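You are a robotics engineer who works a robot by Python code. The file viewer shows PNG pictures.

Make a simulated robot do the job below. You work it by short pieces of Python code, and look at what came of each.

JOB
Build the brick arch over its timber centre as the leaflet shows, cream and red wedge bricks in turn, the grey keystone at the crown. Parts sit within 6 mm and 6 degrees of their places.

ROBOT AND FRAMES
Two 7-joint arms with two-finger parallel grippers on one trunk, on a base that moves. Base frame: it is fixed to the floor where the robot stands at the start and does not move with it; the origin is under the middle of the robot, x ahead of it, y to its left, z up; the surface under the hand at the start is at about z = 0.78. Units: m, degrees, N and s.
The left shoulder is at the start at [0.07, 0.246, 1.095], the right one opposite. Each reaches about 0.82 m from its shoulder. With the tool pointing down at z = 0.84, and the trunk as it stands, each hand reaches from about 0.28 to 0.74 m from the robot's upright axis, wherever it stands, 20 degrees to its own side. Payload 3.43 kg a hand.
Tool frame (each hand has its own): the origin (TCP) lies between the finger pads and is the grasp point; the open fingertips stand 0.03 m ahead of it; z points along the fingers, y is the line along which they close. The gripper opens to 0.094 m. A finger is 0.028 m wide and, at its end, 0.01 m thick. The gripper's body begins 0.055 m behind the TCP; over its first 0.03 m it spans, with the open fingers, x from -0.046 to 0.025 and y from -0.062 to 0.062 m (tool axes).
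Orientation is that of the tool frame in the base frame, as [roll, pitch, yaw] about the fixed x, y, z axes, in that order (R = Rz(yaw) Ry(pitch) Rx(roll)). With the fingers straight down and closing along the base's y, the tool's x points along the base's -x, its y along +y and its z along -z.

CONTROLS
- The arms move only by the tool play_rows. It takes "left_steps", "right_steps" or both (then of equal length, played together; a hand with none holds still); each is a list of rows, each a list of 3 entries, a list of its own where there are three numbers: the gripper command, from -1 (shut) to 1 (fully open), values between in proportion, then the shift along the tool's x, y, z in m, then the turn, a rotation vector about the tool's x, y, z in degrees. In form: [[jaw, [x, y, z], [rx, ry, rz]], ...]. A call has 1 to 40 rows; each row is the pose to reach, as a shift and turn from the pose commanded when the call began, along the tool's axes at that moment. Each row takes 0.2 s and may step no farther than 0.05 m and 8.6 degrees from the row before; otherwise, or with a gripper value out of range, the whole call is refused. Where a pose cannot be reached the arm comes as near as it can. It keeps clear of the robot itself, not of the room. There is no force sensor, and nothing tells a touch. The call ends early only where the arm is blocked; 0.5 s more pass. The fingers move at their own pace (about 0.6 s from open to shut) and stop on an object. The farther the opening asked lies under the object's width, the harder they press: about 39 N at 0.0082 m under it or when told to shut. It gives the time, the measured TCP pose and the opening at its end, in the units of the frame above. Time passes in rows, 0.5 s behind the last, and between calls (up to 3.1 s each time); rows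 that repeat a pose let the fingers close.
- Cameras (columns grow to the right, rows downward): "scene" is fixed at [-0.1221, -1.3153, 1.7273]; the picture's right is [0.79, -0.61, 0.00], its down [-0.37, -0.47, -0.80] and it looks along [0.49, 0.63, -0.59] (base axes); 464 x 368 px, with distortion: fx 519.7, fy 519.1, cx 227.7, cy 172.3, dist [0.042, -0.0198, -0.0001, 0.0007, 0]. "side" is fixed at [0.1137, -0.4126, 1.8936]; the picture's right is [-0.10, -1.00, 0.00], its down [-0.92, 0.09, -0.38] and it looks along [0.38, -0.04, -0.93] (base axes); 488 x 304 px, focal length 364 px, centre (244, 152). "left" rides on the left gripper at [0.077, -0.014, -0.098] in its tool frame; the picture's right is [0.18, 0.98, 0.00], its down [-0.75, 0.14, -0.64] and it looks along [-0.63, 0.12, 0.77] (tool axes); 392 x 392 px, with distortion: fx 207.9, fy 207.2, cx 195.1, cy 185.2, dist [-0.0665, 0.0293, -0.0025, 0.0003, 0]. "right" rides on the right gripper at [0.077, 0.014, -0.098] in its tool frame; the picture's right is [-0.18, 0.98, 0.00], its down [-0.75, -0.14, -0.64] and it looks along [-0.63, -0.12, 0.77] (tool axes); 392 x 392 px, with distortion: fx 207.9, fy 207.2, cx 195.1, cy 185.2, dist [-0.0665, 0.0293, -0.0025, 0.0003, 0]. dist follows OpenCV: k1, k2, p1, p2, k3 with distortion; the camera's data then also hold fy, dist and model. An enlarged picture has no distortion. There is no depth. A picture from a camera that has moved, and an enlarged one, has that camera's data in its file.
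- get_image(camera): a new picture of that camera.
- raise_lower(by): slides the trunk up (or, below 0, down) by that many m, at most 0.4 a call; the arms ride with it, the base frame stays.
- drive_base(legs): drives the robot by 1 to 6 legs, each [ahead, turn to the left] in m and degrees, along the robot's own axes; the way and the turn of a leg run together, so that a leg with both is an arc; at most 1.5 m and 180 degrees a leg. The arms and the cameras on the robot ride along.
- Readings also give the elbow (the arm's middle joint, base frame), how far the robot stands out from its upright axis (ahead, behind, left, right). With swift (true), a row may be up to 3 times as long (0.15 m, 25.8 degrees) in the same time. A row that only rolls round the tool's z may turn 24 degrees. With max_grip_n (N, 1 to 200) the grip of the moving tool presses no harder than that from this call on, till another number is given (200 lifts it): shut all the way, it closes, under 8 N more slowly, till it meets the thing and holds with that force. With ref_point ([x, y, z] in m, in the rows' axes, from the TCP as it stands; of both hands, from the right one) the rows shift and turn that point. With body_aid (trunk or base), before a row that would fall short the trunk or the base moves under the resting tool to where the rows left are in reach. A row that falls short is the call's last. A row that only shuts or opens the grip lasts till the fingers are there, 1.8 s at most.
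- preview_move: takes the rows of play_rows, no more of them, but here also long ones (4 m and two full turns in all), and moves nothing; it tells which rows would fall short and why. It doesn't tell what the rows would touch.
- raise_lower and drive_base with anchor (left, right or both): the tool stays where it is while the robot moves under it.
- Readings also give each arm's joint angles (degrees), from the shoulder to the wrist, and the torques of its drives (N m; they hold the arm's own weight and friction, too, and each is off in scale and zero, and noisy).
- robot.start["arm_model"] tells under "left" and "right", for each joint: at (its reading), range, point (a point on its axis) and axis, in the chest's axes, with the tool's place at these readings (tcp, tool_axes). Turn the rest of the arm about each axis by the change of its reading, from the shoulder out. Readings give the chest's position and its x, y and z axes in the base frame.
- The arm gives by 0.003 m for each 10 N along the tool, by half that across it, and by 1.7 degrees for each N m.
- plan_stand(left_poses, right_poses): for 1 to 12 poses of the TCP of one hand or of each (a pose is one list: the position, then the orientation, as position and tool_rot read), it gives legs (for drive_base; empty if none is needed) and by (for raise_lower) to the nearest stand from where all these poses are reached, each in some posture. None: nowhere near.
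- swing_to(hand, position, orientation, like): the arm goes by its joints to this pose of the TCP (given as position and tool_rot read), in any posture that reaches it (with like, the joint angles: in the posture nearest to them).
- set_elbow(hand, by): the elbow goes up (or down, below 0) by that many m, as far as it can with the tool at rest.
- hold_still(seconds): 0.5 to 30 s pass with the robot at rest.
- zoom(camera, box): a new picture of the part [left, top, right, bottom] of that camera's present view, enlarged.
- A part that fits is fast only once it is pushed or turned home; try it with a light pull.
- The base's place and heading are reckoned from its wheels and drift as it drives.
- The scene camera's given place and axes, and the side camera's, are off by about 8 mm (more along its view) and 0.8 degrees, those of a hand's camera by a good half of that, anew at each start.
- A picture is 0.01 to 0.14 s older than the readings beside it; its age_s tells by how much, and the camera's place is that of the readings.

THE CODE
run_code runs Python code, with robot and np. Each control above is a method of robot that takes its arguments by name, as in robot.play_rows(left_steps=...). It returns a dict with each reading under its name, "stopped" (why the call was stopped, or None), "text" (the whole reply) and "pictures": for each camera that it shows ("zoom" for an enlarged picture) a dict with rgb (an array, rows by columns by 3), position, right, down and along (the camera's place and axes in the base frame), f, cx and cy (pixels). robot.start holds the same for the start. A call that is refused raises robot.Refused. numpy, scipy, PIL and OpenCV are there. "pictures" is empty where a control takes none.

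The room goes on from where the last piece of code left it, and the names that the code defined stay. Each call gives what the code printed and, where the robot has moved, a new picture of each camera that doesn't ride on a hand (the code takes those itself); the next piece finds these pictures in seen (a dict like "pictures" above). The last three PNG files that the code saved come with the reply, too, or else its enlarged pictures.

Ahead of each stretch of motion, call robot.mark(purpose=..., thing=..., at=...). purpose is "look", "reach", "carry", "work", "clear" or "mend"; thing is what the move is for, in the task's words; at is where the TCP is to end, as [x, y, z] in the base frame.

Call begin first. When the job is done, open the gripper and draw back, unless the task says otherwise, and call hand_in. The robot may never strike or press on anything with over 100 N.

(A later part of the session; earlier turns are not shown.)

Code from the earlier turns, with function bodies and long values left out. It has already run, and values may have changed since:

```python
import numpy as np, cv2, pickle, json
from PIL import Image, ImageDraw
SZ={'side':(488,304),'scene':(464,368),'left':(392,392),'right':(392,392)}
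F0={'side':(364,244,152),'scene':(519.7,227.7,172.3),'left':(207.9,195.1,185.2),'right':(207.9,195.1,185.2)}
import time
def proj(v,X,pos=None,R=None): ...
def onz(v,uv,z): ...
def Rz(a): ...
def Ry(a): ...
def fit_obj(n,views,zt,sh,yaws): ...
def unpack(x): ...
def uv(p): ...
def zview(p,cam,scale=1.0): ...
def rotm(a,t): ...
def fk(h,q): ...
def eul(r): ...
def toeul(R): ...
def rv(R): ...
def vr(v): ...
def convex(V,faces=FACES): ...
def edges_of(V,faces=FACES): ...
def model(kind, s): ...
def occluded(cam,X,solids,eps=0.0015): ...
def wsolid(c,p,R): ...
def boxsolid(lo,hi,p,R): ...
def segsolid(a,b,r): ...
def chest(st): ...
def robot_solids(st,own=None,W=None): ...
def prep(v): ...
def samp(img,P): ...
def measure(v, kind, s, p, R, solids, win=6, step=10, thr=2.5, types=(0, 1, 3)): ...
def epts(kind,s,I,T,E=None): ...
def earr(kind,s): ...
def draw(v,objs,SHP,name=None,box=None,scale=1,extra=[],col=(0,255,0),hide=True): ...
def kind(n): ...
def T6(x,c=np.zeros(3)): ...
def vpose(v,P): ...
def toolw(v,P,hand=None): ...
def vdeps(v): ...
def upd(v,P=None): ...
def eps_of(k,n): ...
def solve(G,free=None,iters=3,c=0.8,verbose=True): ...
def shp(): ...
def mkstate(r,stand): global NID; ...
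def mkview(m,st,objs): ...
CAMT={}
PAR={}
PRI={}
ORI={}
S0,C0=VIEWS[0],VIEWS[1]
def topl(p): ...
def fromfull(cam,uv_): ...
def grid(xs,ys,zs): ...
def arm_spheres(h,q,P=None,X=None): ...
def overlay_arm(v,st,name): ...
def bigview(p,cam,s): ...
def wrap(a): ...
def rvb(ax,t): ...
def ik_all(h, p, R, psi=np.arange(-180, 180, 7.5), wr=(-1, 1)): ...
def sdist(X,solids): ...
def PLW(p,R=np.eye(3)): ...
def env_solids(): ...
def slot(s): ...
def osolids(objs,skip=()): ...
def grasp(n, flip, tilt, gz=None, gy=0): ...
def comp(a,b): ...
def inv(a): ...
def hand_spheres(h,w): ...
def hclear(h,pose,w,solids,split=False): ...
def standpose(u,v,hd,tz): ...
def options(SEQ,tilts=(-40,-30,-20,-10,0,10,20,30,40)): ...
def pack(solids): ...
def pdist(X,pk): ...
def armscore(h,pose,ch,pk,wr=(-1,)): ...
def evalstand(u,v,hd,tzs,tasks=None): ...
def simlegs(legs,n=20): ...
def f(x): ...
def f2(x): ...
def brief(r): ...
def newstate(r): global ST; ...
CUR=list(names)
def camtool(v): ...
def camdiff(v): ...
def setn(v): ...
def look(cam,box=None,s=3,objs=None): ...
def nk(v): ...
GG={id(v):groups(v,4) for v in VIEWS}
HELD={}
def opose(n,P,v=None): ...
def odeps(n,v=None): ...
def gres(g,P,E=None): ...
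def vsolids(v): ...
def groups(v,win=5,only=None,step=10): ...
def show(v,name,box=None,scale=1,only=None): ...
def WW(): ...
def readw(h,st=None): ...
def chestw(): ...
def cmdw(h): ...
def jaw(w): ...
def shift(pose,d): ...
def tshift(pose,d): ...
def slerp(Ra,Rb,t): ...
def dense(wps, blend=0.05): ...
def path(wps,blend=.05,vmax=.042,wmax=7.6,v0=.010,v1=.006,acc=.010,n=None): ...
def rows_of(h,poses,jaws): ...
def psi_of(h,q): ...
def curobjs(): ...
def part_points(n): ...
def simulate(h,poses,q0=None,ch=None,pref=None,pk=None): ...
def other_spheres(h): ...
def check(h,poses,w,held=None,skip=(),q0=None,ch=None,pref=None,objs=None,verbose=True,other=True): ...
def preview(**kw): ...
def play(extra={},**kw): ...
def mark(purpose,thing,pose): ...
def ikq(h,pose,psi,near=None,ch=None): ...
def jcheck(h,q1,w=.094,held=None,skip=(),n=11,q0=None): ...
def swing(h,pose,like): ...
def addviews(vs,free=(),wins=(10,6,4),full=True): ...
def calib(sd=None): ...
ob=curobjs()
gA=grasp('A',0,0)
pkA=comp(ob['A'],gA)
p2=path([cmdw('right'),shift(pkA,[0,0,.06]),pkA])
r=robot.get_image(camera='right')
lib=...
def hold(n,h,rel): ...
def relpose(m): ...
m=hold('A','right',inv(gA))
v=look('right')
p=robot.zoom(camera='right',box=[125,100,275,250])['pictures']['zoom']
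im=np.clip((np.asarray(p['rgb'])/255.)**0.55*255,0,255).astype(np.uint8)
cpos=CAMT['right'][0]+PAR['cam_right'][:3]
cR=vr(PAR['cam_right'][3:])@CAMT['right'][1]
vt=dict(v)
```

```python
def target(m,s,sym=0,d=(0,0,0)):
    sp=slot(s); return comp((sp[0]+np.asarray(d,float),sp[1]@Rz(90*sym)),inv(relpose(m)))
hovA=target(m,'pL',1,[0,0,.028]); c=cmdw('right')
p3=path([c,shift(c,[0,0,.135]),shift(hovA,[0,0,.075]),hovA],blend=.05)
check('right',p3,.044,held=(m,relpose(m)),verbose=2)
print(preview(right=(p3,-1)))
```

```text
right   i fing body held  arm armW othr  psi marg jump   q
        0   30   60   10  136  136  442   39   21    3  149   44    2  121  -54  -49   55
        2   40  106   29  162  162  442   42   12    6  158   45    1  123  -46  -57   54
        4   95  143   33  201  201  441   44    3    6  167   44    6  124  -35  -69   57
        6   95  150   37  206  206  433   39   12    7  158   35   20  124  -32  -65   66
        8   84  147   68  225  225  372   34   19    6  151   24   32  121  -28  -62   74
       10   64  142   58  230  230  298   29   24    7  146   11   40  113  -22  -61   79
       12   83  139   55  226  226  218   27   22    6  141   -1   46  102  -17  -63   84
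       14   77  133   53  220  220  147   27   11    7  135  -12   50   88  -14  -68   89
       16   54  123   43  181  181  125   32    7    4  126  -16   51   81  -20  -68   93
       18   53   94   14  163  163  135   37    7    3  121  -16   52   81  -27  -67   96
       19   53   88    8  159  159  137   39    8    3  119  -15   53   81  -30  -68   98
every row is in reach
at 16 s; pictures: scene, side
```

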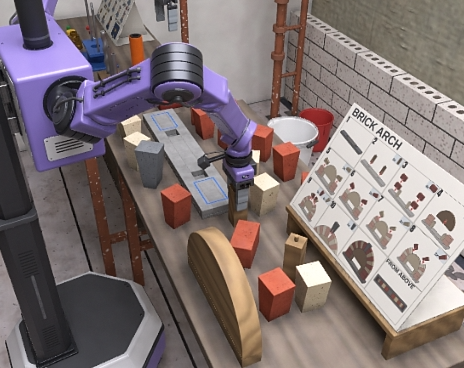

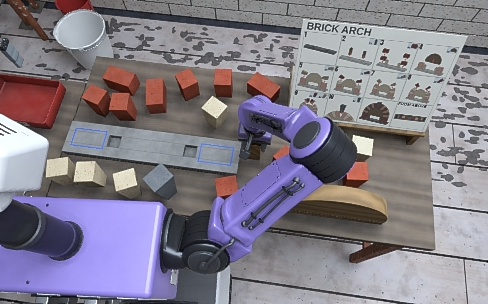

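```python
p3=path([c,shift(c,[0,0,.085]),shift(hovA,[0,0,.05]),hovA],blend=.04)
L=check('right',p3,.044,held=(m,relpose(m)),verbose=4); t_=preview(right=(p3,-1)); print(t_)
if t_.startswith('every'):
    mark('carry','the first timber post to its socket',target(m,'pL',1))
    play(right=(p3,-1))
    v1=v; 
    old=relpose(m); HELD['A@h2']='right'; ORI['A@h2']=ORI[m]; PAR['o_A@h2']=PAR['o_'+m].copy(); PRI['o_A@h2']=PRI['o_'+m]; CUR[CUR.index(m)]='A@h2'; m='A@h2'
    v=look('right'); sd=addviews([v],free=['o_'+m]); calib(sd); print(PAR['o_'+m],sd['o_'+m],PAR['o_A@h'],PAR[nk(v)],camdiff(v))
    show(v,'a1.png')
```

```text
right   i fing body held  arm armW othr  psi marg jump   q
        0   30   60    9  136  136  442   39   22    2  148   44    2  121  -54  -49   55
        4   51  124   32  180  180  434   37   13    6  157   36   10  125  -38  -56   59
        8   62  107   57  194  194  350   27   24    6  146   13   31  119  -27  -52   72
       12   57  109   54  195  195  197   24   15    6  137   -8   45   97  -16  -59   83
       15   55  121   41  179  179  128   29    6    4  128  -17   50   82  -18  -66   91
       16   53  105   25  163  163  131   32    6    4  125  -17   50   81  -21  -66   93
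       18   53   88    8  159  159  137   37    7    3  120  -16   52   81  -28  -66   96
every row is in reach
right t 20.3 stop None err mm [0.9 0.1 0.3] deg [-0.12  0.1  -0.01] w 0.0439 psi 39 q [118.7, -15.5, 52.8, 80.1, -29.0, -67.5, 97.1] chest z 1.1562
n 224 med 0.254 inl 0.938
n 7410 med 0.209 inl 0.96
cam_left [ 0.0003  0.0008  0.0016  0.0571 -0.0003  0.0046] [0.0018 0.0014 0.0017 0.053  0.0634 0.0871]
cam_right [-0.0005 -0.005  -0.0025 -0.525  -0.2609  0.1873] [0.0017 0.0012 0.0016 0.0458 0.051  0.083 ]
W1 [ 0.0021 -0.0051 -0.0002 -0.0314 -0.0163 -0.3311] [0.0008 0.0008 0.0005 0.0357 0.0399 0.0511]
zt [0.7811] [0.0017]
o_PL [  0.6029  -0.155  -13.8449] [0.0018 0.0014 0.0892]
[-0.      0.0001  0.0943 -0.3376 -0.4042 -0.4602] [0.0017 0.0012 0.0017 0.1628 0.1305 0.426 ] [-0.0001  0.0003  0.0951 -0.3742 -0.2168 -0.4388] [ 0.0008  0.0006  0.0012 -0.0065 -0.0402  0.0093] [ 0.0015  0.0013  0.0029 -0.0302 -0.0889  0.0455]
at 20 s; pictures: scene, side, a1.png
```

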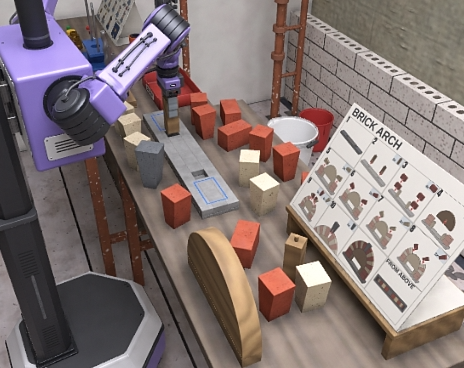

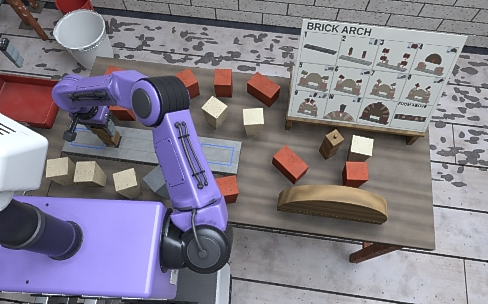

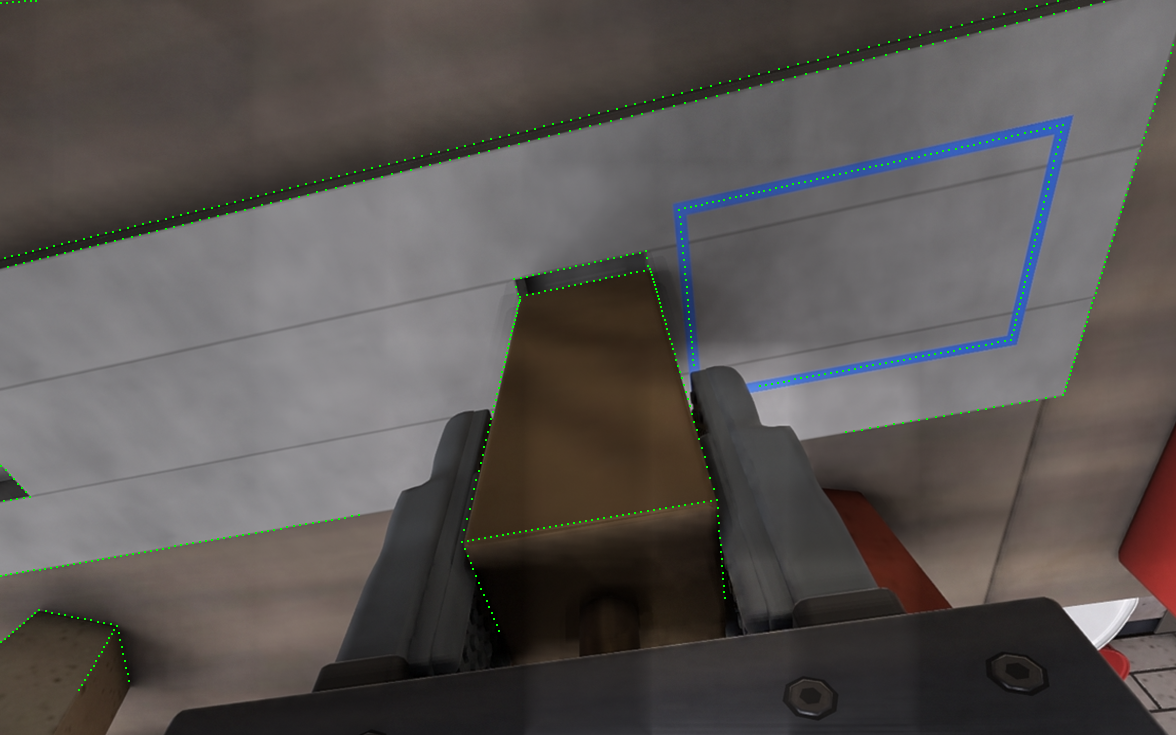

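```python
lib=r'''
def err_to(m,s,sym=0,v=None):
    p,R=opose(m,PAR,v); sp=slot(s); pp,pR=opose('PL',PAR)
    return (pR.T@(p-sp[0])*1000).round(2),(pR.T@rv(R@(sp[1]@Rz(90*sym)).T)).round(2)
def fullpx(cam,X):
    w=S0 if cam=='side' else C0; upd(w); f0,cx,cy=F0[cam]; u=proj(w,X); return (u-[w['cx'],w['cy']])/w['f']*f0+[cx,cy]
def lookat(cam,X,s=6,half=None):
    W,H=SZ[cam]; u=fullpx(cam,X); hw,hh=half or (W/s/2,H/s/2)
    x=float(np.clip(u[0]-hw,0,W-2*hw)); y=float(np.clip(u[1]-hh,0,H-2*hh)); return look(cam,[x,y,x+2*hw,y+2*hh],s)
'''
open('lib11.py','a').write(lib); exec(lib)
print(err_to(m,'pL',1,v))
X=slot('pL')[0]+[0,0,.05]
w1=lookat('side',X,6,(60,40)); w2=lookat('scene',X,6,(50,50))
sd=addviews([w1,w2],wins=(5,4)); print(err_to(m,'pL',1,v),PAR['o_'+m])
show(w1,'a1.png',scale=2); show(w2,'a2.png',scale=2);
```

```text
(array([ 1.32,  0.57, 30.26]), array([-0.19, -0.17, -0.01]))
n 696 med 0.264 inl 0.934
n 8106 med 0.201 inl 0.961
(array([ 1.43,  0.6 , 30.24]), array([-0.15, -0.14,  0.01])) [-0.0001  0.0001  0.0943 -0.3733 -0.3992 -0.4921]
at 20 s; pictures: a1.png, a2.png
```

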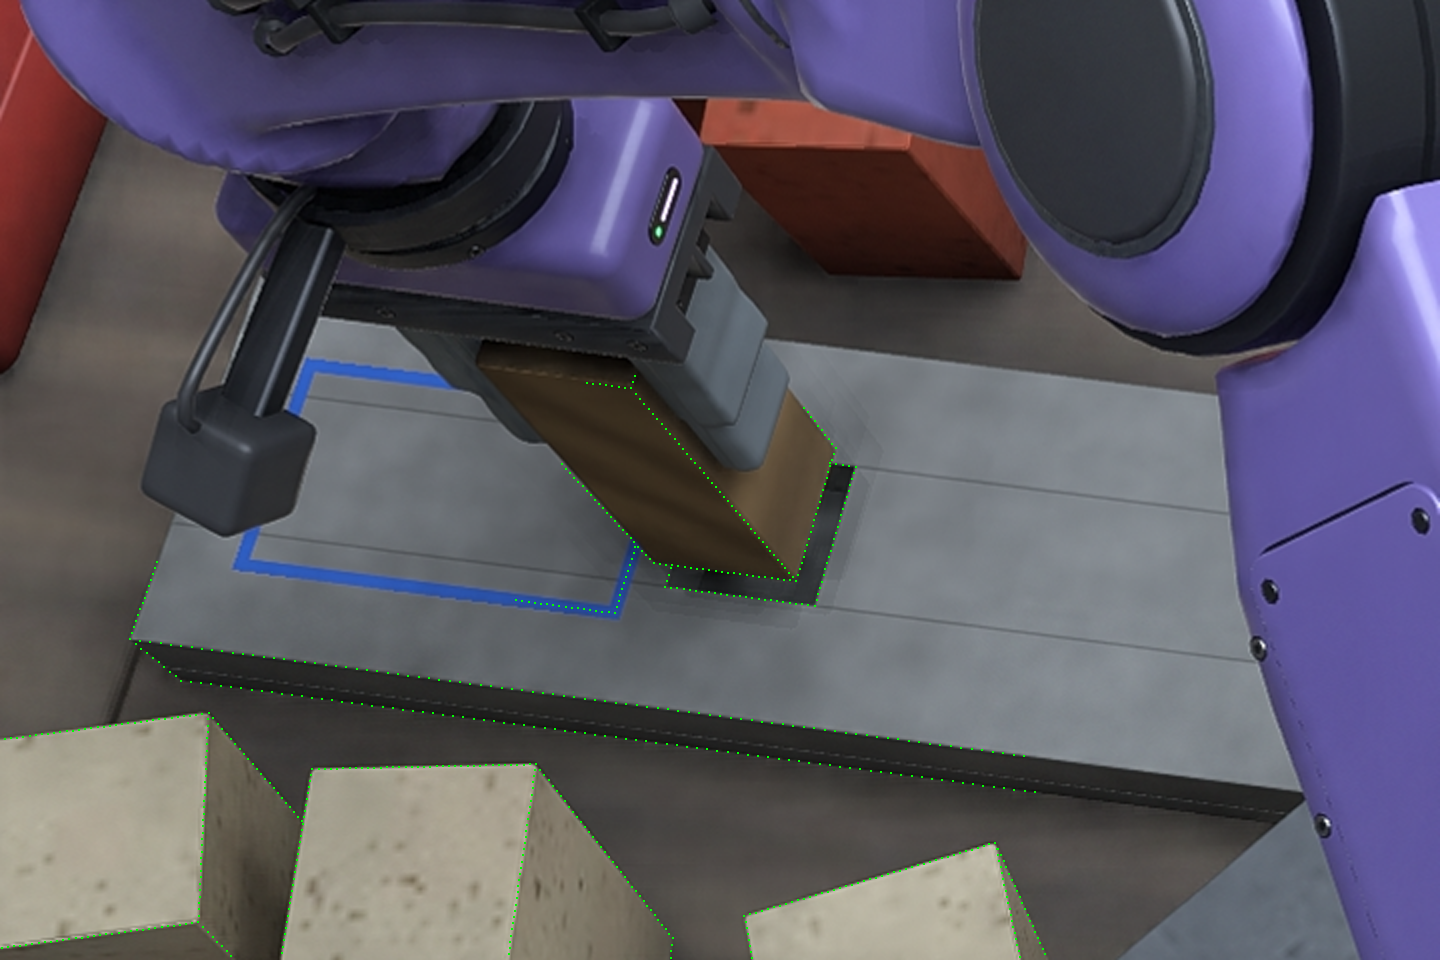

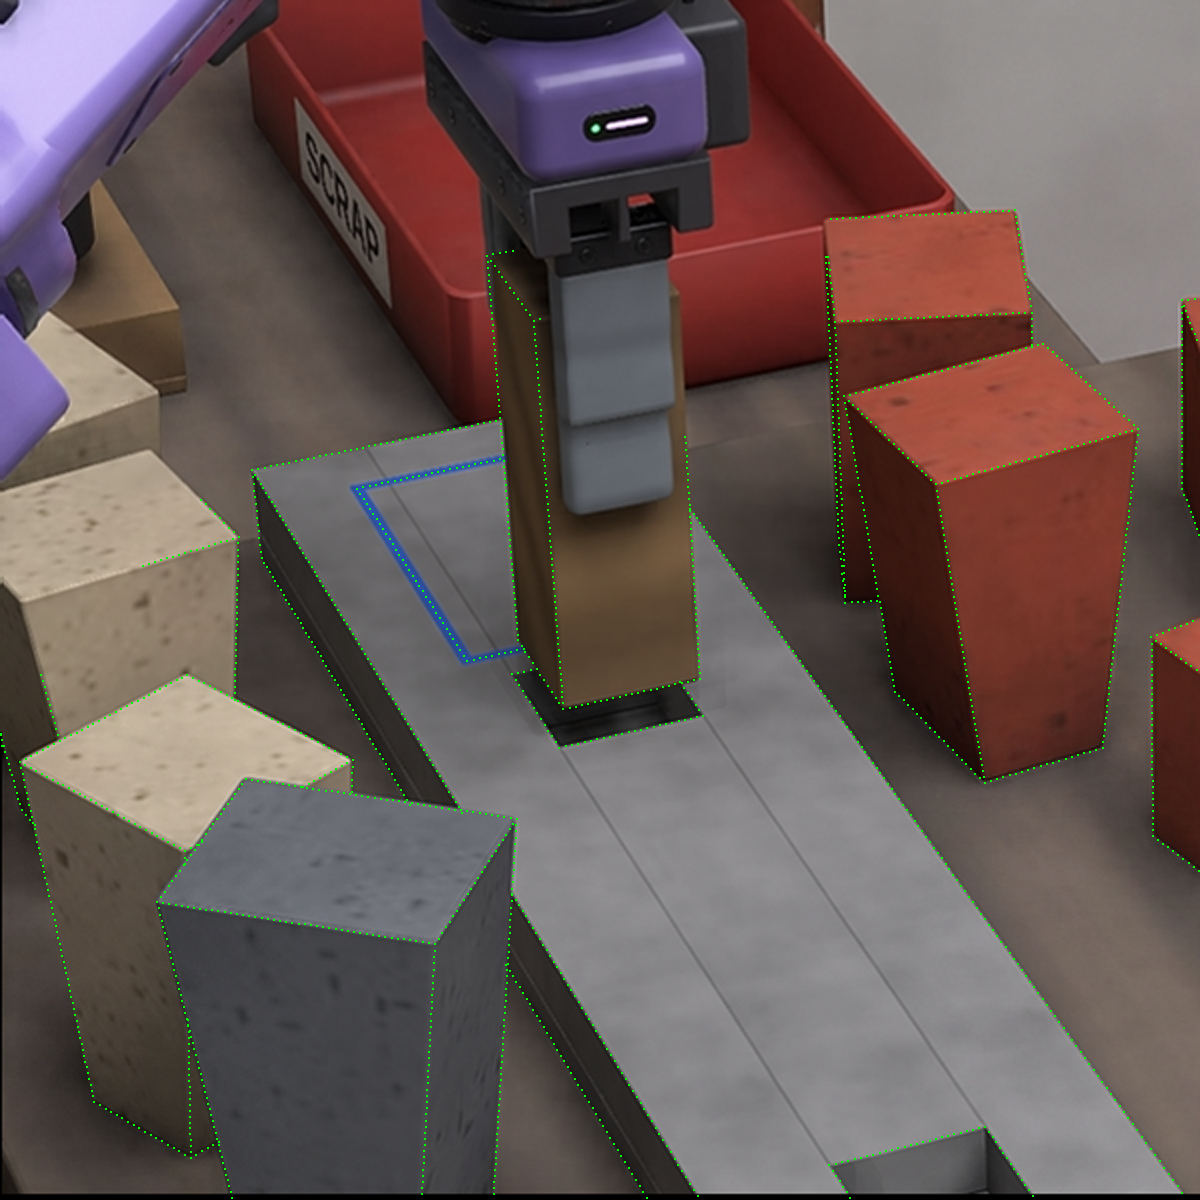

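```python
lib=r'''
def corrected(m,goal,v):
    # commanded pose that brings the held part from its measured pose to goal
    h=HELD[m]; return comp(comp(goal,inv(opose(m,PAR,v))),cmdw(h))
def slotp(s,sym=0,d=(0,0,0)):
    sp=slot(s); return sp[0]+np.asarray(d,float),sp[1]@Rz(90*sym)
'''
open('lib11.py','a').write(lib); exec(lib)
fin=corrected(m,slotp('pL',1),v)
p4=[shift(fin,[0,0,z]) for z in(.027,.024,.0215,.019,.017)]
play(right=(p4,-1))
v=look('right',[60,30,330,200]); addviews([v],wins=(5,4),full=False); print(err_to(m,'pL',1,v),PAR[nk(v)],camdiff(v)); show(v,'a1.png');
```

```text
right t 21.8 stop None err mm [0.5 0.7 2.4] deg [-0.45 -0.17  0.  ] w 0.0439 psi 38 q [117.7, -16.4, 51.5, 80.3, -30.2, -65.5, 97.0] chest z 1.1561
n 132 med 0.274 inl 0.909
(array([-0.46,  0.08, 16.4 ]), array([-0.24, -0.34,  0.07])) [ 0.0004  0.0006 -0.0015  0.0108 -0.023   0.0656] [ 0.0014  0.0011 -0.0023  0.0414 -0.047   0.0875]
at 22 s; pictures: scene, side, a1.png
```

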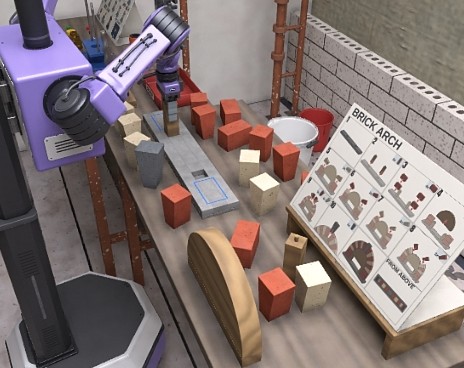

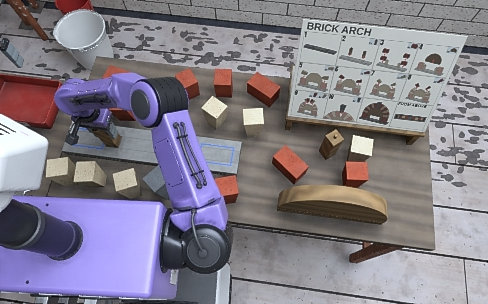

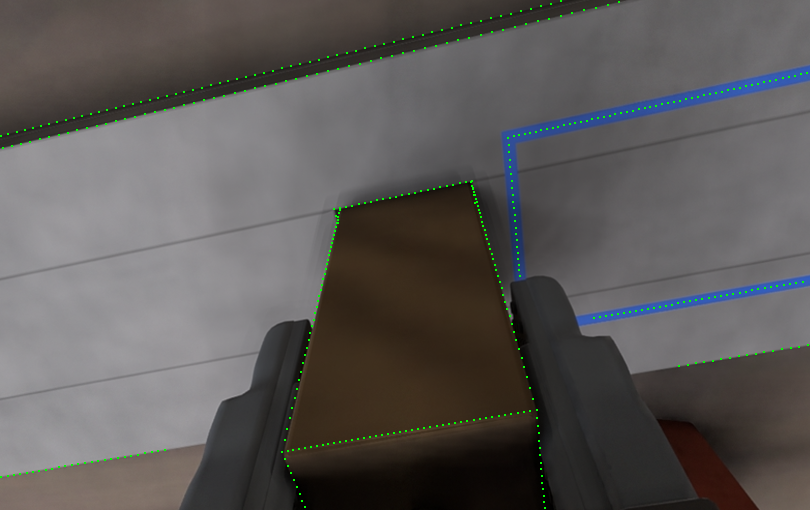

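```python
lib=r'''
def release(m,pose=None,sig=(.002,.002,.002,1.5,1.5,1.5)):
    n=m.split('@')[0]+'@s'
    while 'o_'+n in PAR: n+='s'
    p,R=pose or opose(m,PAR); ORI[n]=R; PAR['o_'+n]=np.r_[p,0,0,0]; PRI['o_'+n]=(PAR['o_'+n].copy(),np.array(sig)); CUR[CUR.index(m)]=n; return n
'''
open('lib11.py','a').write(lib); exec(lib)
fin=corrected(m,slotp('pL',1,[0,0,-.0005]),v)
p4=path([cmdw('right'),fin],v0=.005,v1=.003,acc=.003)
play(right=(p4,-1))
v=look('right',[60,30,330,200]); addviews([v],wins=(5,4),full=False); e=err_to(m,'pL',1,v); print(e)
if abs(e[0][2])<1.5:
    c=cmdw('right'); up=shift(c,[0,0,.09]); p5=path([c,up],v1=.02)
    mark('clear','the first timber post',up)
    play(right=([c]+p5,jaw(.07)))
    nA=release(m,slotp('pL',1))
    v=look('right'); addviews([v],free=['o_'+nA],full=False); print(err_to(nA,'pL',1)); show(v,'a1.png')
```

```text
right t 23.0 stop None err mm [-0.4 -0.7  0.2] deg [-0.3  -0.25  0.07] w 0.0439 psi 38 q [116.0, -16.9, 50.1, 79.8, -31.2, -63.4, 96.1] chest z 1.1562
n 129 med 0.255 inl 0.907
(array([-0.39, -1.22,  0.12]), array([ 0.11, -0.03,  0.06]))
right t 25.2 stop None err mm [ 0.4 -0.3 -1.2] deg [ 0.02  0.19 -0.03] w 0.0699 psi 39 q [124.5, -12.0, 56.9, 81.7, -23.5, -73.7, 97.6] chest z 1.1552
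n 434 med 0.242 inl 0.963
(array([-0.4 , -0.62,  0.5 ]), array([ 0.2 , -0.09,  0.23]))
at 25 s; pictures: scene, side, a1.png
```

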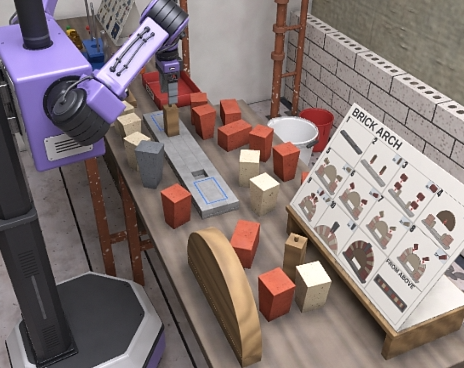

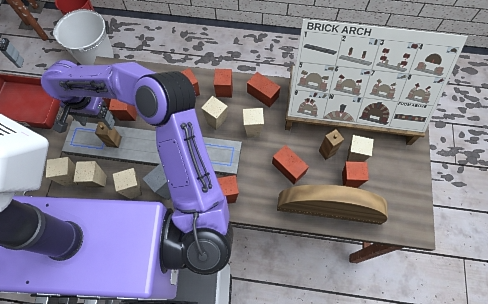

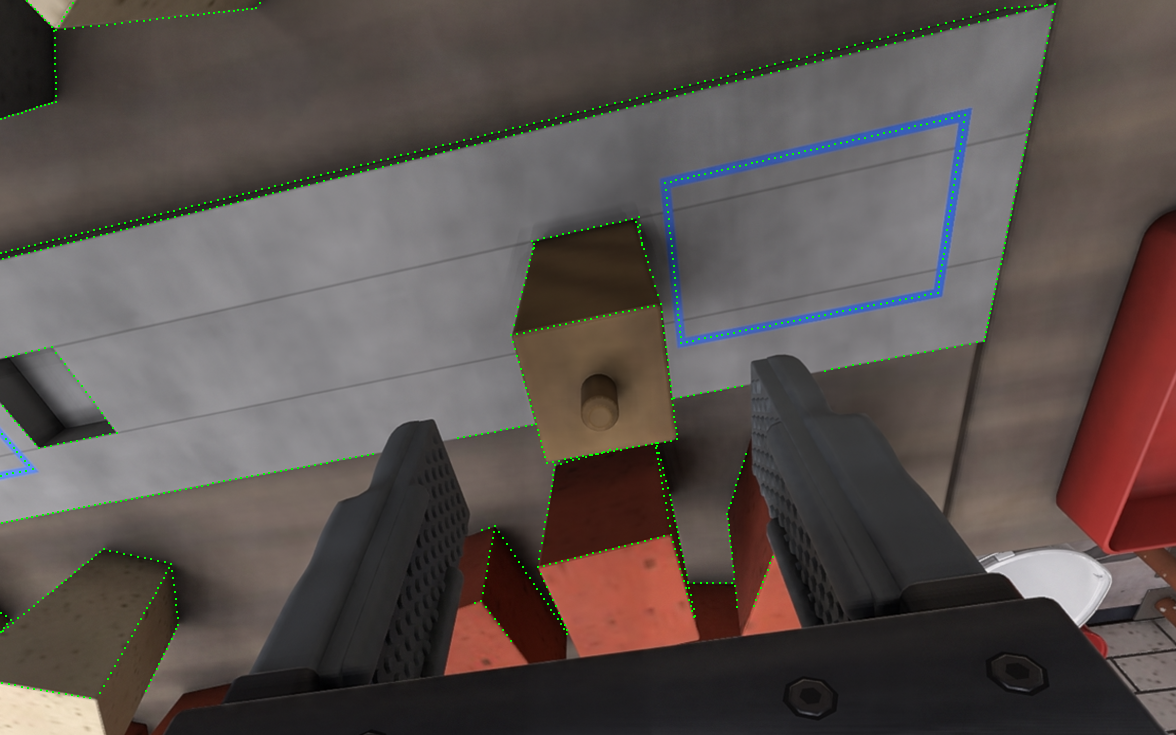

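```python
lib=r'''
def handcl(h,poses,w,held,pk):
    Hs,nf=hand_spheres(h,w); P=np.array([p for p,R in poses]); RR=np.array([R for p,R in poses])
    X=np.einsum('nij,kj->nki',RR,Hs[:,:3])+P[:,None]; d=(pdist(X,pk)-Hs[:,3]).min(1); e=np.full(len(d),9.)
    if held is not None:
        pts=part_points(held[0])@held[1][1].T+held[1][0]; e=pdist(np.einsum('nij,kj->nki',RR,pts)+P[:,None],pk).min(1)
    return d,e,P
def route(h,a,b,deps,apps,w,held=None,skip=(),objs=None,q0=None,ch=None,mids=((0,0,0),(0,0,.05),(0,0,.1)),need=.022,armneed=.02,blend=.05,other=True,nmax=12,marg=3,long=False,why=None):
    # deps/apps: lists of lists of offsets (world) from a / b
    ob=objs or curobjs(); pk=pack(osolids(ob,skip)+env_solids()); C=[]; pR=opose('PL',PAR)[1]
    for dp in deps:
        for ap in apps:
            for md in mids:
                A=[a]+[shift(a,d) for d in dp]; B=[shift(b,d) for d in ap]+[b]; M=[]
                if np.any(md) or long:
                    r=rv(B[0][1]@A[-1][1].T); 
                    if long: r=r*(1-360/np.linalg.norm(r))
                    M=[((A[-1][0]+B[0][0])/2+pR@np.array(md,float),vr(r/2)@A[-1][1])]
                wps=A+M+B; bl=[blend]*(len(A)-1)+[.15]*len(M)+[blend]*(len(B)-1)
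                ln=sum(np.linalg.norm(wps[i+1][0]-wps[i][0]) for i in range(len(wps)-1)); C.append((ln,wps,bl))
    C.sort(key=lambda c:c[0]); tried=0
    for ln,wps,bl in C:
        D=dense(wps,np.array(bl)); D=D[::4]+[D[-1]]; d,e,P=handcl(h,D,w,held,pk)
        da=np.linalg.norm(P-P[0],axis=1); db=np.linalg.norm(P-P[-1],axis=1); ok=True
        for x in(d,e):
            req=np.minimum(need,np.minimum(x[0]-.0035+.2*np.clip(da-.06,0,None),x[-1]-.0035+.2*np.clip(db-.06,0,None)))
            if (x<req).any(): ok=False
        if not ok:
            if why is not None: why.append('hand')
            continue
        ps=path(wps,np.array(bl)); L=check(h,ps,w,held,skip,q0,ch,objs=ob,verbose=False,other=other); tried+=1
        bad=None
        if np.isnan(L[:,4]).any(): bad='ik'
        elif L[:,4].min()<=armneed*1000: bad='arm'
        elif L[:,6].min()<=30: bad='other'
        elif L[1:,8].min()<=min(marg,L[0,8]): bad='limit'
        elif L[:,9].max()>=22: bad='jump'
        elif L[:,13].min()<24: bad='stretch'
        if bad is None: return dict(poses=ps,L=L,len=ln,q=L[-1,10:],wps=wps,bl=np.array(bl))
        if why is not None: why.append(bad)
        if tried>=nmax: break
    return None
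def summ(r):
    L=r['L']; return 'n%d len%.2f arm%.0f/%.0f oth%.0f marg%.0f jump%.0f psi%.0f q%s'%(len(L),r['len'],L[:,4].min(),L[:,5].min(),L[:,6].min(),L[:,8].min(),L[:,9].max(),L[-1,7],L[-1,10:].round().astype(int).tolist())
def Z(*zs): return [[np.array([0,0,z])] for z in zs]
'''
open('lib12.py','w').write(lib); exec(lib)
ob=curobjs(); t=time.time(); PLANS={}
for fl in range(4):
    g=grasp('B',fl,0); pk=comp(ob['B'],g); why=[]
    r1=route('right',cmdw('right'),pk,[[]],Z(.1,.13,.16),.066,why=why)
    if r1 is None: print(fl,'no reach',why); continue
    print(fl,toeul(pk[1]).round(),summ(r1))
    for sym in range(4):
        hv=comp(slotp('pR',sym,[0,0,.026]),g)
        r2=route('right',pk,hv,Z(.07,.1,.13,.16),Z(.05,.09,.13),.044,held=('B',inv(g)),skip=['B'],q0=r1['q'])
        if r2: print('   ',sym,toeul(hv[1]).round(),summ(r2)); PLANS[fl,sym]=(g,r1,r2)
print(time.time()-t)
```

```text
0 [-180.    0. -154.] n24 len0.83 arm83/70 oth132 marg10 jump21 psi79 q[154, 89, 11, 89, -62, -89, -9]
    0 [180.   0.  76.] n25 len0.62 arm88/62 oth325 marg6 jump15 psi21 q[144, 8, 25, 123, -32, -38, 158]
    1 [180.   0. 166.] n19 len0.59 arm85/66 oth360 marg8 jump13 psi56 q[124, 35, 46, 123, -58, -67, 97]
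    2 [-180.    0. -104.] n19 len0.59 arm85/66 oth376 marg8 jump13 psi61 q[119, 38, 51, 123, -60, -72, 10]
    3 [180.   0. -14.] n26 len0.61 arm85/57 oth373 marg4 jump9 psi61 q[119, 38, 51, 123, -60, -72, -80]
1 [180.   0. -64.] n25 len0.85 arm83/69 oth131 marg8 jump14 psi79 q[154, 89, 11, 89, -62, -89, -99]
    0 [180.   0. 166.] n25 len0.61 arm88/61 oth360 marg8 jump14 psi61 q[119, 38, 51, 123, -60, -72, 100]
    1 [-180.    0. -104.] n19 len0.59 arm85/66 oth374 marg8 jump13 psi56 q[124, 35, 46, 123, -58, -67, 7]
    2 [180.   0. -14.] n19 len0.59 arm85/66 oth376 marg8 jump13 psi61 q[119, 38, 51, 123, -60, -72, -80]
    3 [180.   0.  76.] n26 len0.61 arm85/57 oth325 marg4 jump9 psi76 q[103, 45, 67, 123, -64, -88, -163]
2 [180.   0.  26.] n25 len0.79 arm101/95 oth132 marg6 jump6 psi19 q[144, 45, -21, 89, -15, -49, 134]
    2 [180.   0.  76.] n18 len0.58 arm106/100 oth329 marg5 jump7 psi11 q[147, 0, 21, 123, -15, -33, 143]
    3 [180.   0. 166.] n26 len0.58 arm106/100 oth358 marg3 jump5 psi19 q[145, 6, 24, 123, -28, -36, 65]
3 [180.   0. 116.] n25 len0.85 arm83/69 oth132 marg6 jump20 psi79 q[154, 89, 11, 89, -62, -89, 81]
    1 [180.   0.  76.] n19 len0.61 arm85/57 oth325 marg3 jump14 psi21 q[144, 8, 25, 123, -32, -38, 158]
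    2 [180.   0. 166.] n19 len0.59 arm85/66 oth360 marg8 jump13 psi61 q[119, 38, 51, 123, -60, -72, 100]
    3 [-180.    0. -104.] n26 len0.61 arm85/57 oth375 marg4 jump9 psi61 q[119, 38, 51, 123, -60, -72, 10]
17.986974716186523
at 25 s; pictures: none, as the robot has not moved
```

```python
g,r1,r2=PLANS[3,2]
w=np.full(len(r1['poses']),.07)
check('right',r1['poses'],w,verbose=3)
t_=preview(right=(r1['poses']+r2['poses'][::2],jaw(.07))); print(t_)
```

```text
right   i fing body held  arm armW othr  psi marg jump   q
        0   22  106  999  194  194  132   39   13    2  126  -10   57   84  -24  -73   98
        3   49  134  999  222  222  207   39   27    6  133    4   54   99  -25  -71  101
        6  103  174  999  253  228  318   41   26    7  144   23   47  113  -25  -75  101
        9  130  184  999  229  222  408   49   14    6  156   41   33  119  -26  -83  100
       12  125  141  999  217  139  455   69    7    8  163   63   24  118  -34 -100  104
       14  107  123  999  163  102  462   86    6    8  164   81   25  113  -40 -116  109
       15   91  114  999  129  119  463   94   17   13  153   88   38  109  -42 -123  110
       18   50   83  999  114   96  463   94   47   20  107   92   78   93  -51 -117   95
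       21   13   39  999  103   69  463   86   33   11  137   92   36   90  -61  -99   85
       24   10   17  999   83   83  463   79   16    3  154   89   11   89  -62  -89   81
every row is in reach
at 25 s; pictures: scene, side
```

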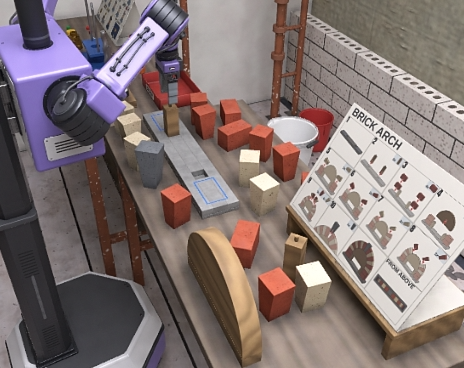

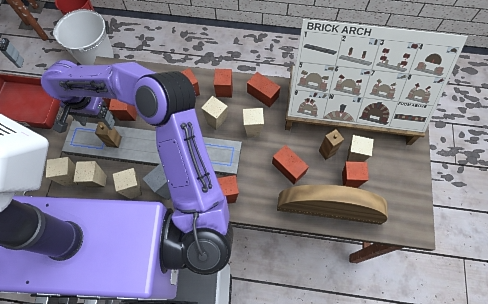

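```python
pk=comp(curobjs()['B'],g); wps=r1['wps'][:-1]+[shift(pk,[0,0,.06])]; print([topl(w_[0]) for w_ in wps])
ps=path(wps,r1['bl'],v1=.015); L=check('right',ps,.07,verbose=False); print(L[:,1:7].min(0))
mark('reach','the second timber post',pk)
play(right=(ps,jaw(.07)))
v=look('right'); sd=addviews([v]); calib(sd); print(PAR[nk(v)],camdiff(v)); show(v,'a1.png');
```

```text
[array([-0.0001,  0.1233,  0.1944]), array([ 0.0334, -0.2223,  0.3105]), array([ 0.0668, -0.568 ,  0.2265]), array([ 0.0668, -0.568 ,  0.1565])]
[ 15.0922  51.5044 999.      97.2932  71.5418 131.5866]
right t 30.5 stop None err mm [ 1.3 -0.2 -0.3] deg [-0.03  0.21  0.01] w 0.0699 psi 90 q [148.5, 92.7, 28.5, 90.5, -58.9, -105.6, 88.1] chest z 1.1582
n 199 med 0.742 inl 0.864
n 9001 med 0.205 inl 0.96
cam_left [-0.0013  0.0008  0.0019  0.0534 -0.017  -0.0214] [0.0011 0.001  0.0014 0.0517 0.0616 0.0674]
cam_right [-0.0023 -0.0049 -0.0023 -0.5072 -0.2674  0.1447] [0.0009 0.0008 0.0013 0.0398 0.0466 0.0586]
W1 [ 0.0018 -0.0047 -0.0001 -0.0336 -0.0087 -0.322 ] [0.0007 0.0007 0.0005 0.0315 0.0382 0.0495]
zt [0.7809] [0.0013]
o_PL [  0.6045  -0.1548 -13.8187] [0.0011 0.001  0.0691]
[-0.0003  0.0003  0.0007  0.0244  0.0409  0.0336] [0.     0.0016 0.0006 0.0657 0.0371 0.0064]
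at 30 s; pictures: scene, side, a1.png
```

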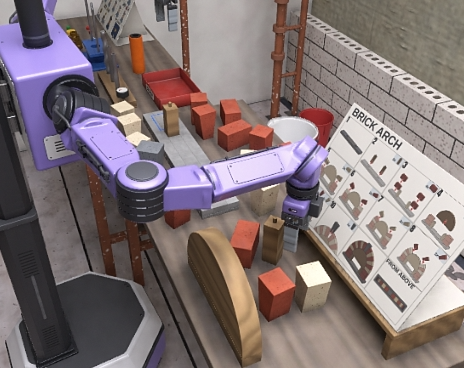

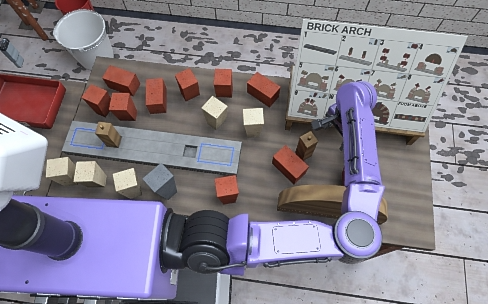

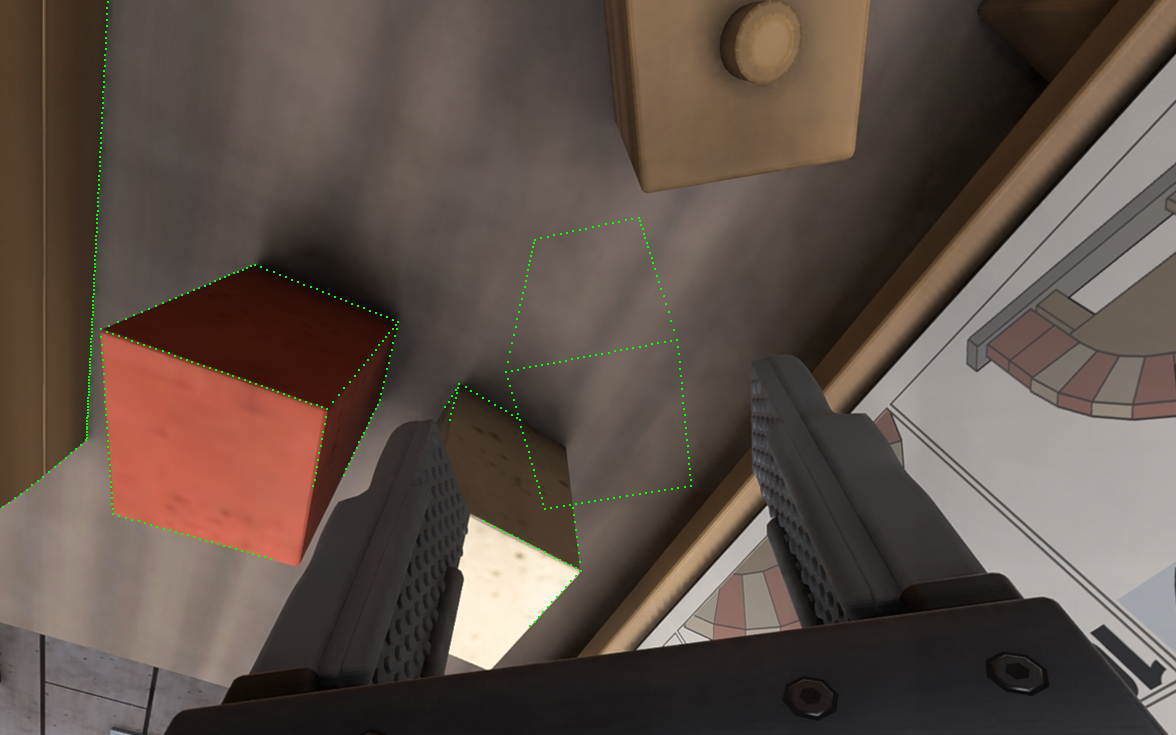

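```python
GG[id(v)]=[g_ for g_ in GG[id(v)] if g_['n']!='B']
zt=PAR['zt'][0]; upd(v)
a=onz(v,(645,192),zt+.1196); b=onz(v,(856,156),zt+.1196); c=onz(v,(770,41),zt+.1346); print(topl(a),topl(b),topl(c),np.linalg.norm(a-b))
yaw=np.degrees(np.arctan2(*(b-a)[1::-1])); print(yaw)
PAR['o_B@m']=np.array([c[0],c[1],yaw+90]); CUR[CUR.index('B')]='B@m'; v['objs']=list(CUR)
vs=look('side',s=4); vc=look('scene',[100,70,350,368],s=4)
sd=addviews([v,vs,vc],free=['o_B@m']); calib(sd); print(PAR['o_B@m'],PAR['o_B'],topl(opose('B@m',PAR)[0]))
for n in CUR:
    rr=[abs(gres(g_,PAR)) for w_ in(vs,vc) for g_ in GG[id(w_)] if g_['n']==n]
    print(n,*( (len(np.concatenate(rr)),np.median(np.concatenate(rr)).round(2)) if rr else ('unseen',)),end='; ')
show(vs,'a1.png'); show(vc,'a2.png'); show(v,'a3.png');
```

```text
[ 0.0493 -0.5186  0.1209] [ 0.0805 -0.4946  0.1209] [ 0.0526 -0.4911  0.1359] 0.03935918585122522
23.742768114838874
n 2052 med 0.171 inl 0.973
n 10855 med 0.192 inl 0.962
cam_left [-0.0014  0.0009  0.0018  0.0575 -0.0182 -0.025 ] [0.0011 0.001  0.0014 0.0513 0.0609 0.0668]
cam_right [-0.0024 -0.0049 -0.0025 -0.5122 -0.2673  0.143 ] [0.0008 0.0008 0.0013 0.0391 0.045  0.0579]
W1 [ 0.0018 -0.0047 -0.0001 -0.0357 -0.0138 -0.3204] [0.0007 0.0007 0.0005 0.0313 0.0377 0.0493]
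zt [0.7811] [0.0013]
o_PL [  0.6046  -0.1548 -13.8147] [0.0011 0.001  0.0684]
[  0.538   -0.6427 113.9998] [  0.5353  -0.7199 115.9935] [ 0.0529 -0.4916  0.0015]
P1 95 0.16; P2 97 0.23; P3 58 0.1; P4 119 0.16; R1 67 0.14; R2 106 0.15; R3 65 0.15; R4 39 0.12; R5 32 0.25; R6 85 0.14; C1 59 0.23; C2 64 0.17; C3 44 0.1; C4 47 0.1; C5 55 0.2; C6 82 0.27; K 51 0.12; A@s 79 0.16; B@m 86 0.24; PL 291 0.08; CB 167 0.14;
at 30 s; pictures: a1.png, a2.png, a3.png
```

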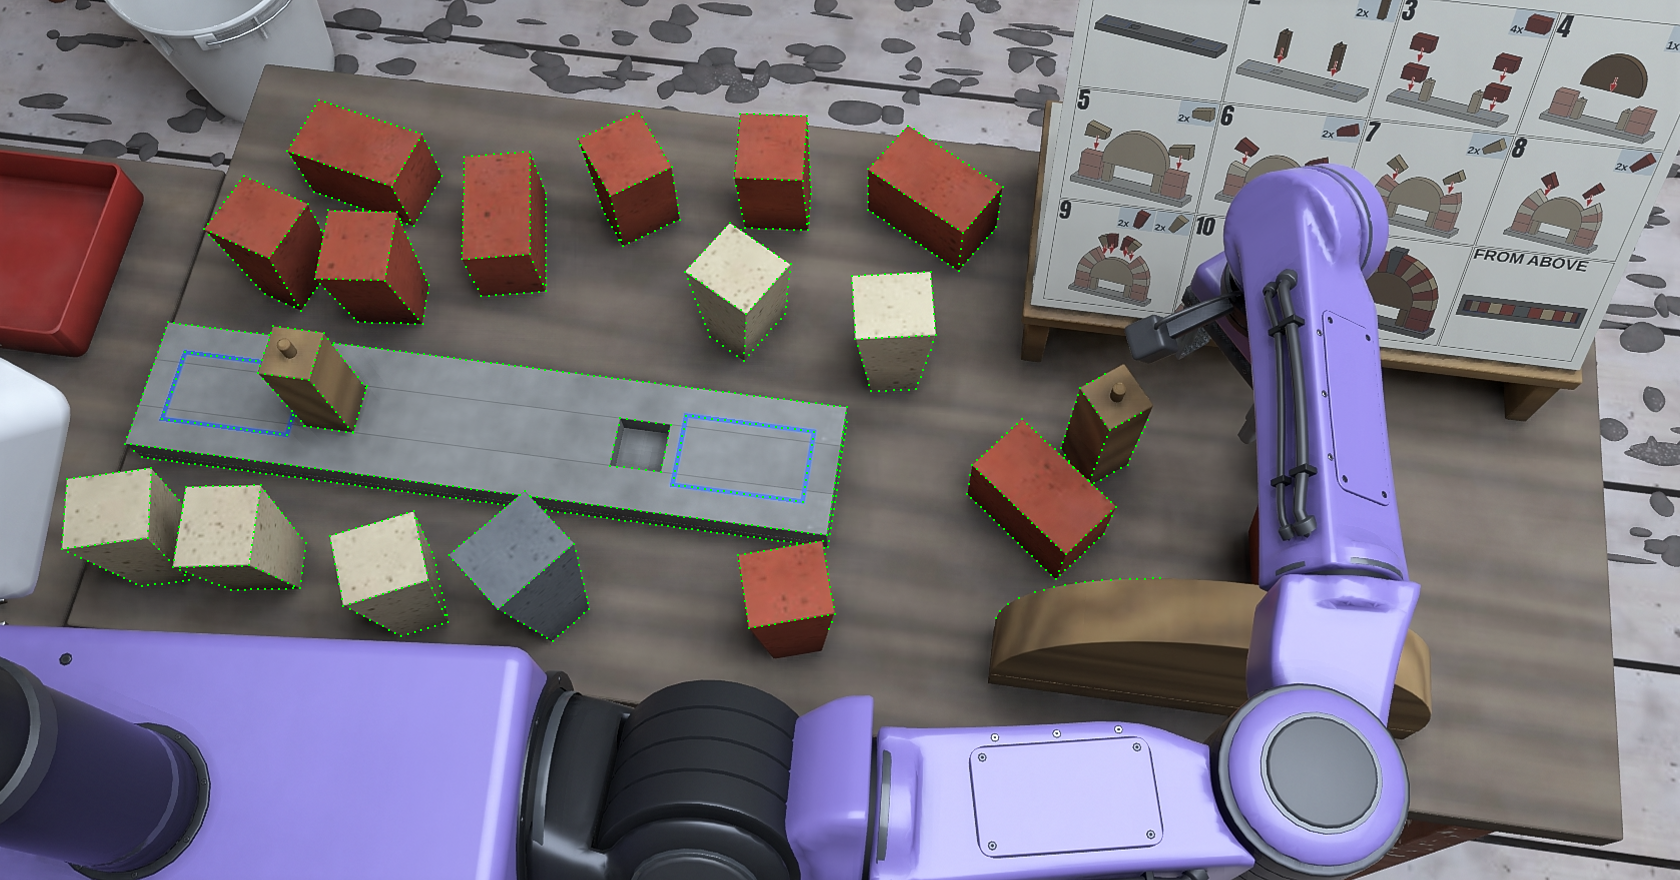

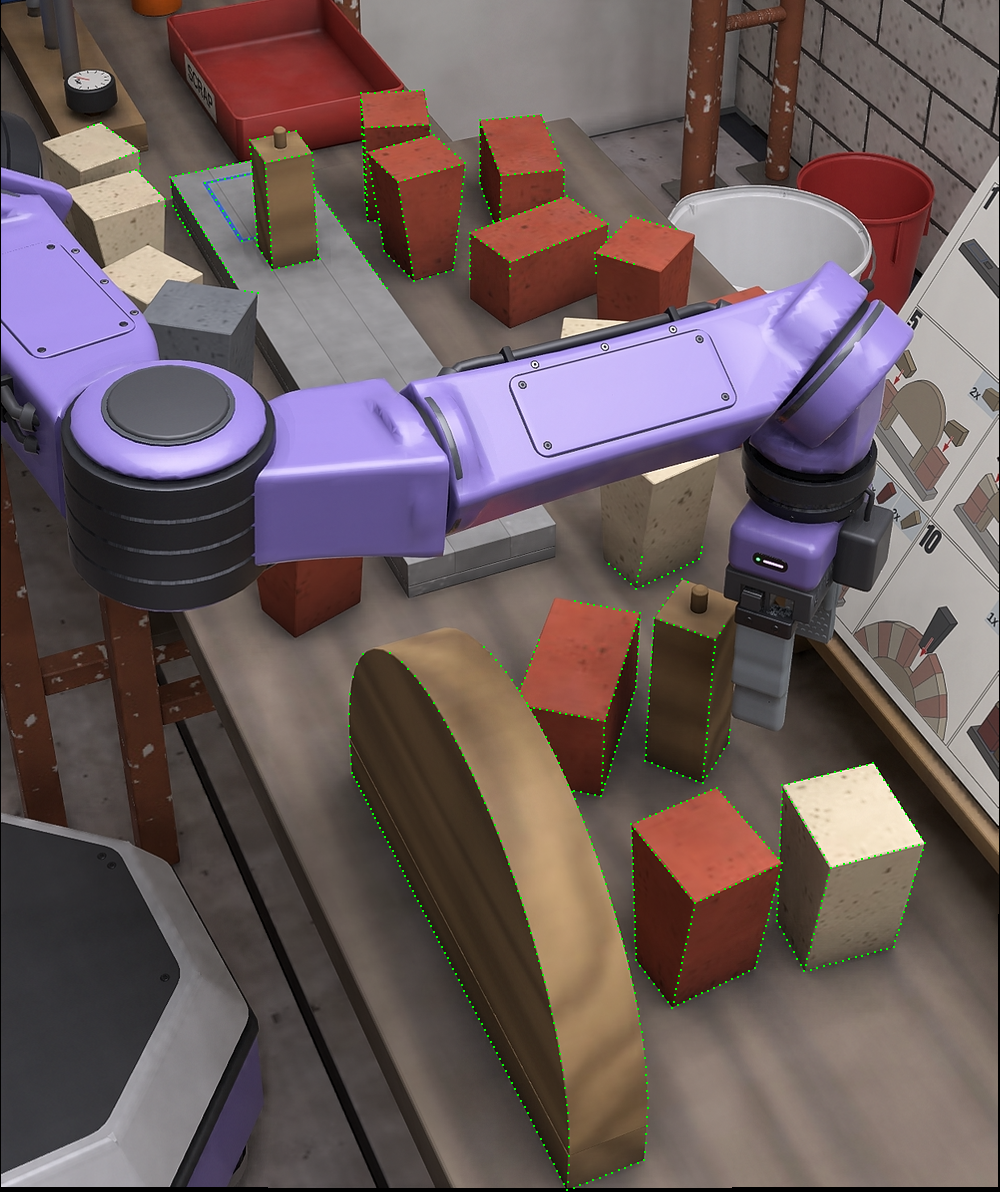

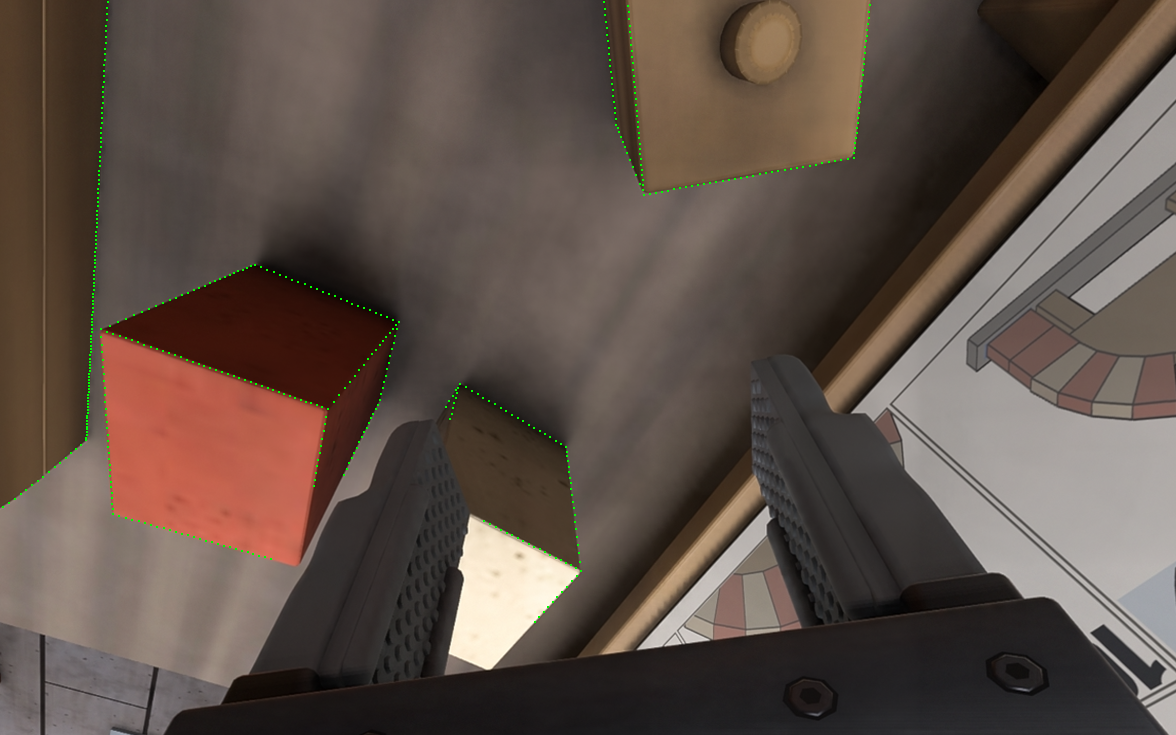

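```python
ob=curobjs(); g=grasp('B',3,0,gz=.099); pk=comp(ob['B@m'],g); c=cmdw('right')
ps=path([c,shift(c,np.r_[(pk[0]-c[0])[:2]*.25,.028]),shift(pk,[0,0,.09]),pk],blend=.03)
L=check('right',ps,.07,verbose=True); t_=preview(right=(ps,jaw(.07))); print(t_)
```

```text
right   i fing body held  arm armW othr  psi marg jump   q
        0   29   58  999   99   73  463   92   20    3  150   94   29   92  -59 -108   90
        1   27   67  999   95   69  463   95   18    4  152   95   30   95  -57 -113   95
        2   22   75  999   89   71  462   97   15    7  155   97   29   99  -56 -117  102
        3   26   76  999   85   57  462   97   14    6  156   97   27  104  -57 -116  107
        4   15   64  999   84   56  462   95   16    6  154   97   24  105  -61 -110  105
        5   15   53  999   85   52  462   92   16    5  154   97   21  104  -64 -105  103
        6   15   37  999   88   44  462   90   16    4  154   96   18  104  -66 -100  101
        7   15   26  999   91   38  463   87   17    4  153   94   17  103  -67  -97   99
        8   15   21  999   87   35  463   87   14    4  156   95   12  103  -68  -96   99
every row is in reach
at 30 s; pictures: scene, side
```

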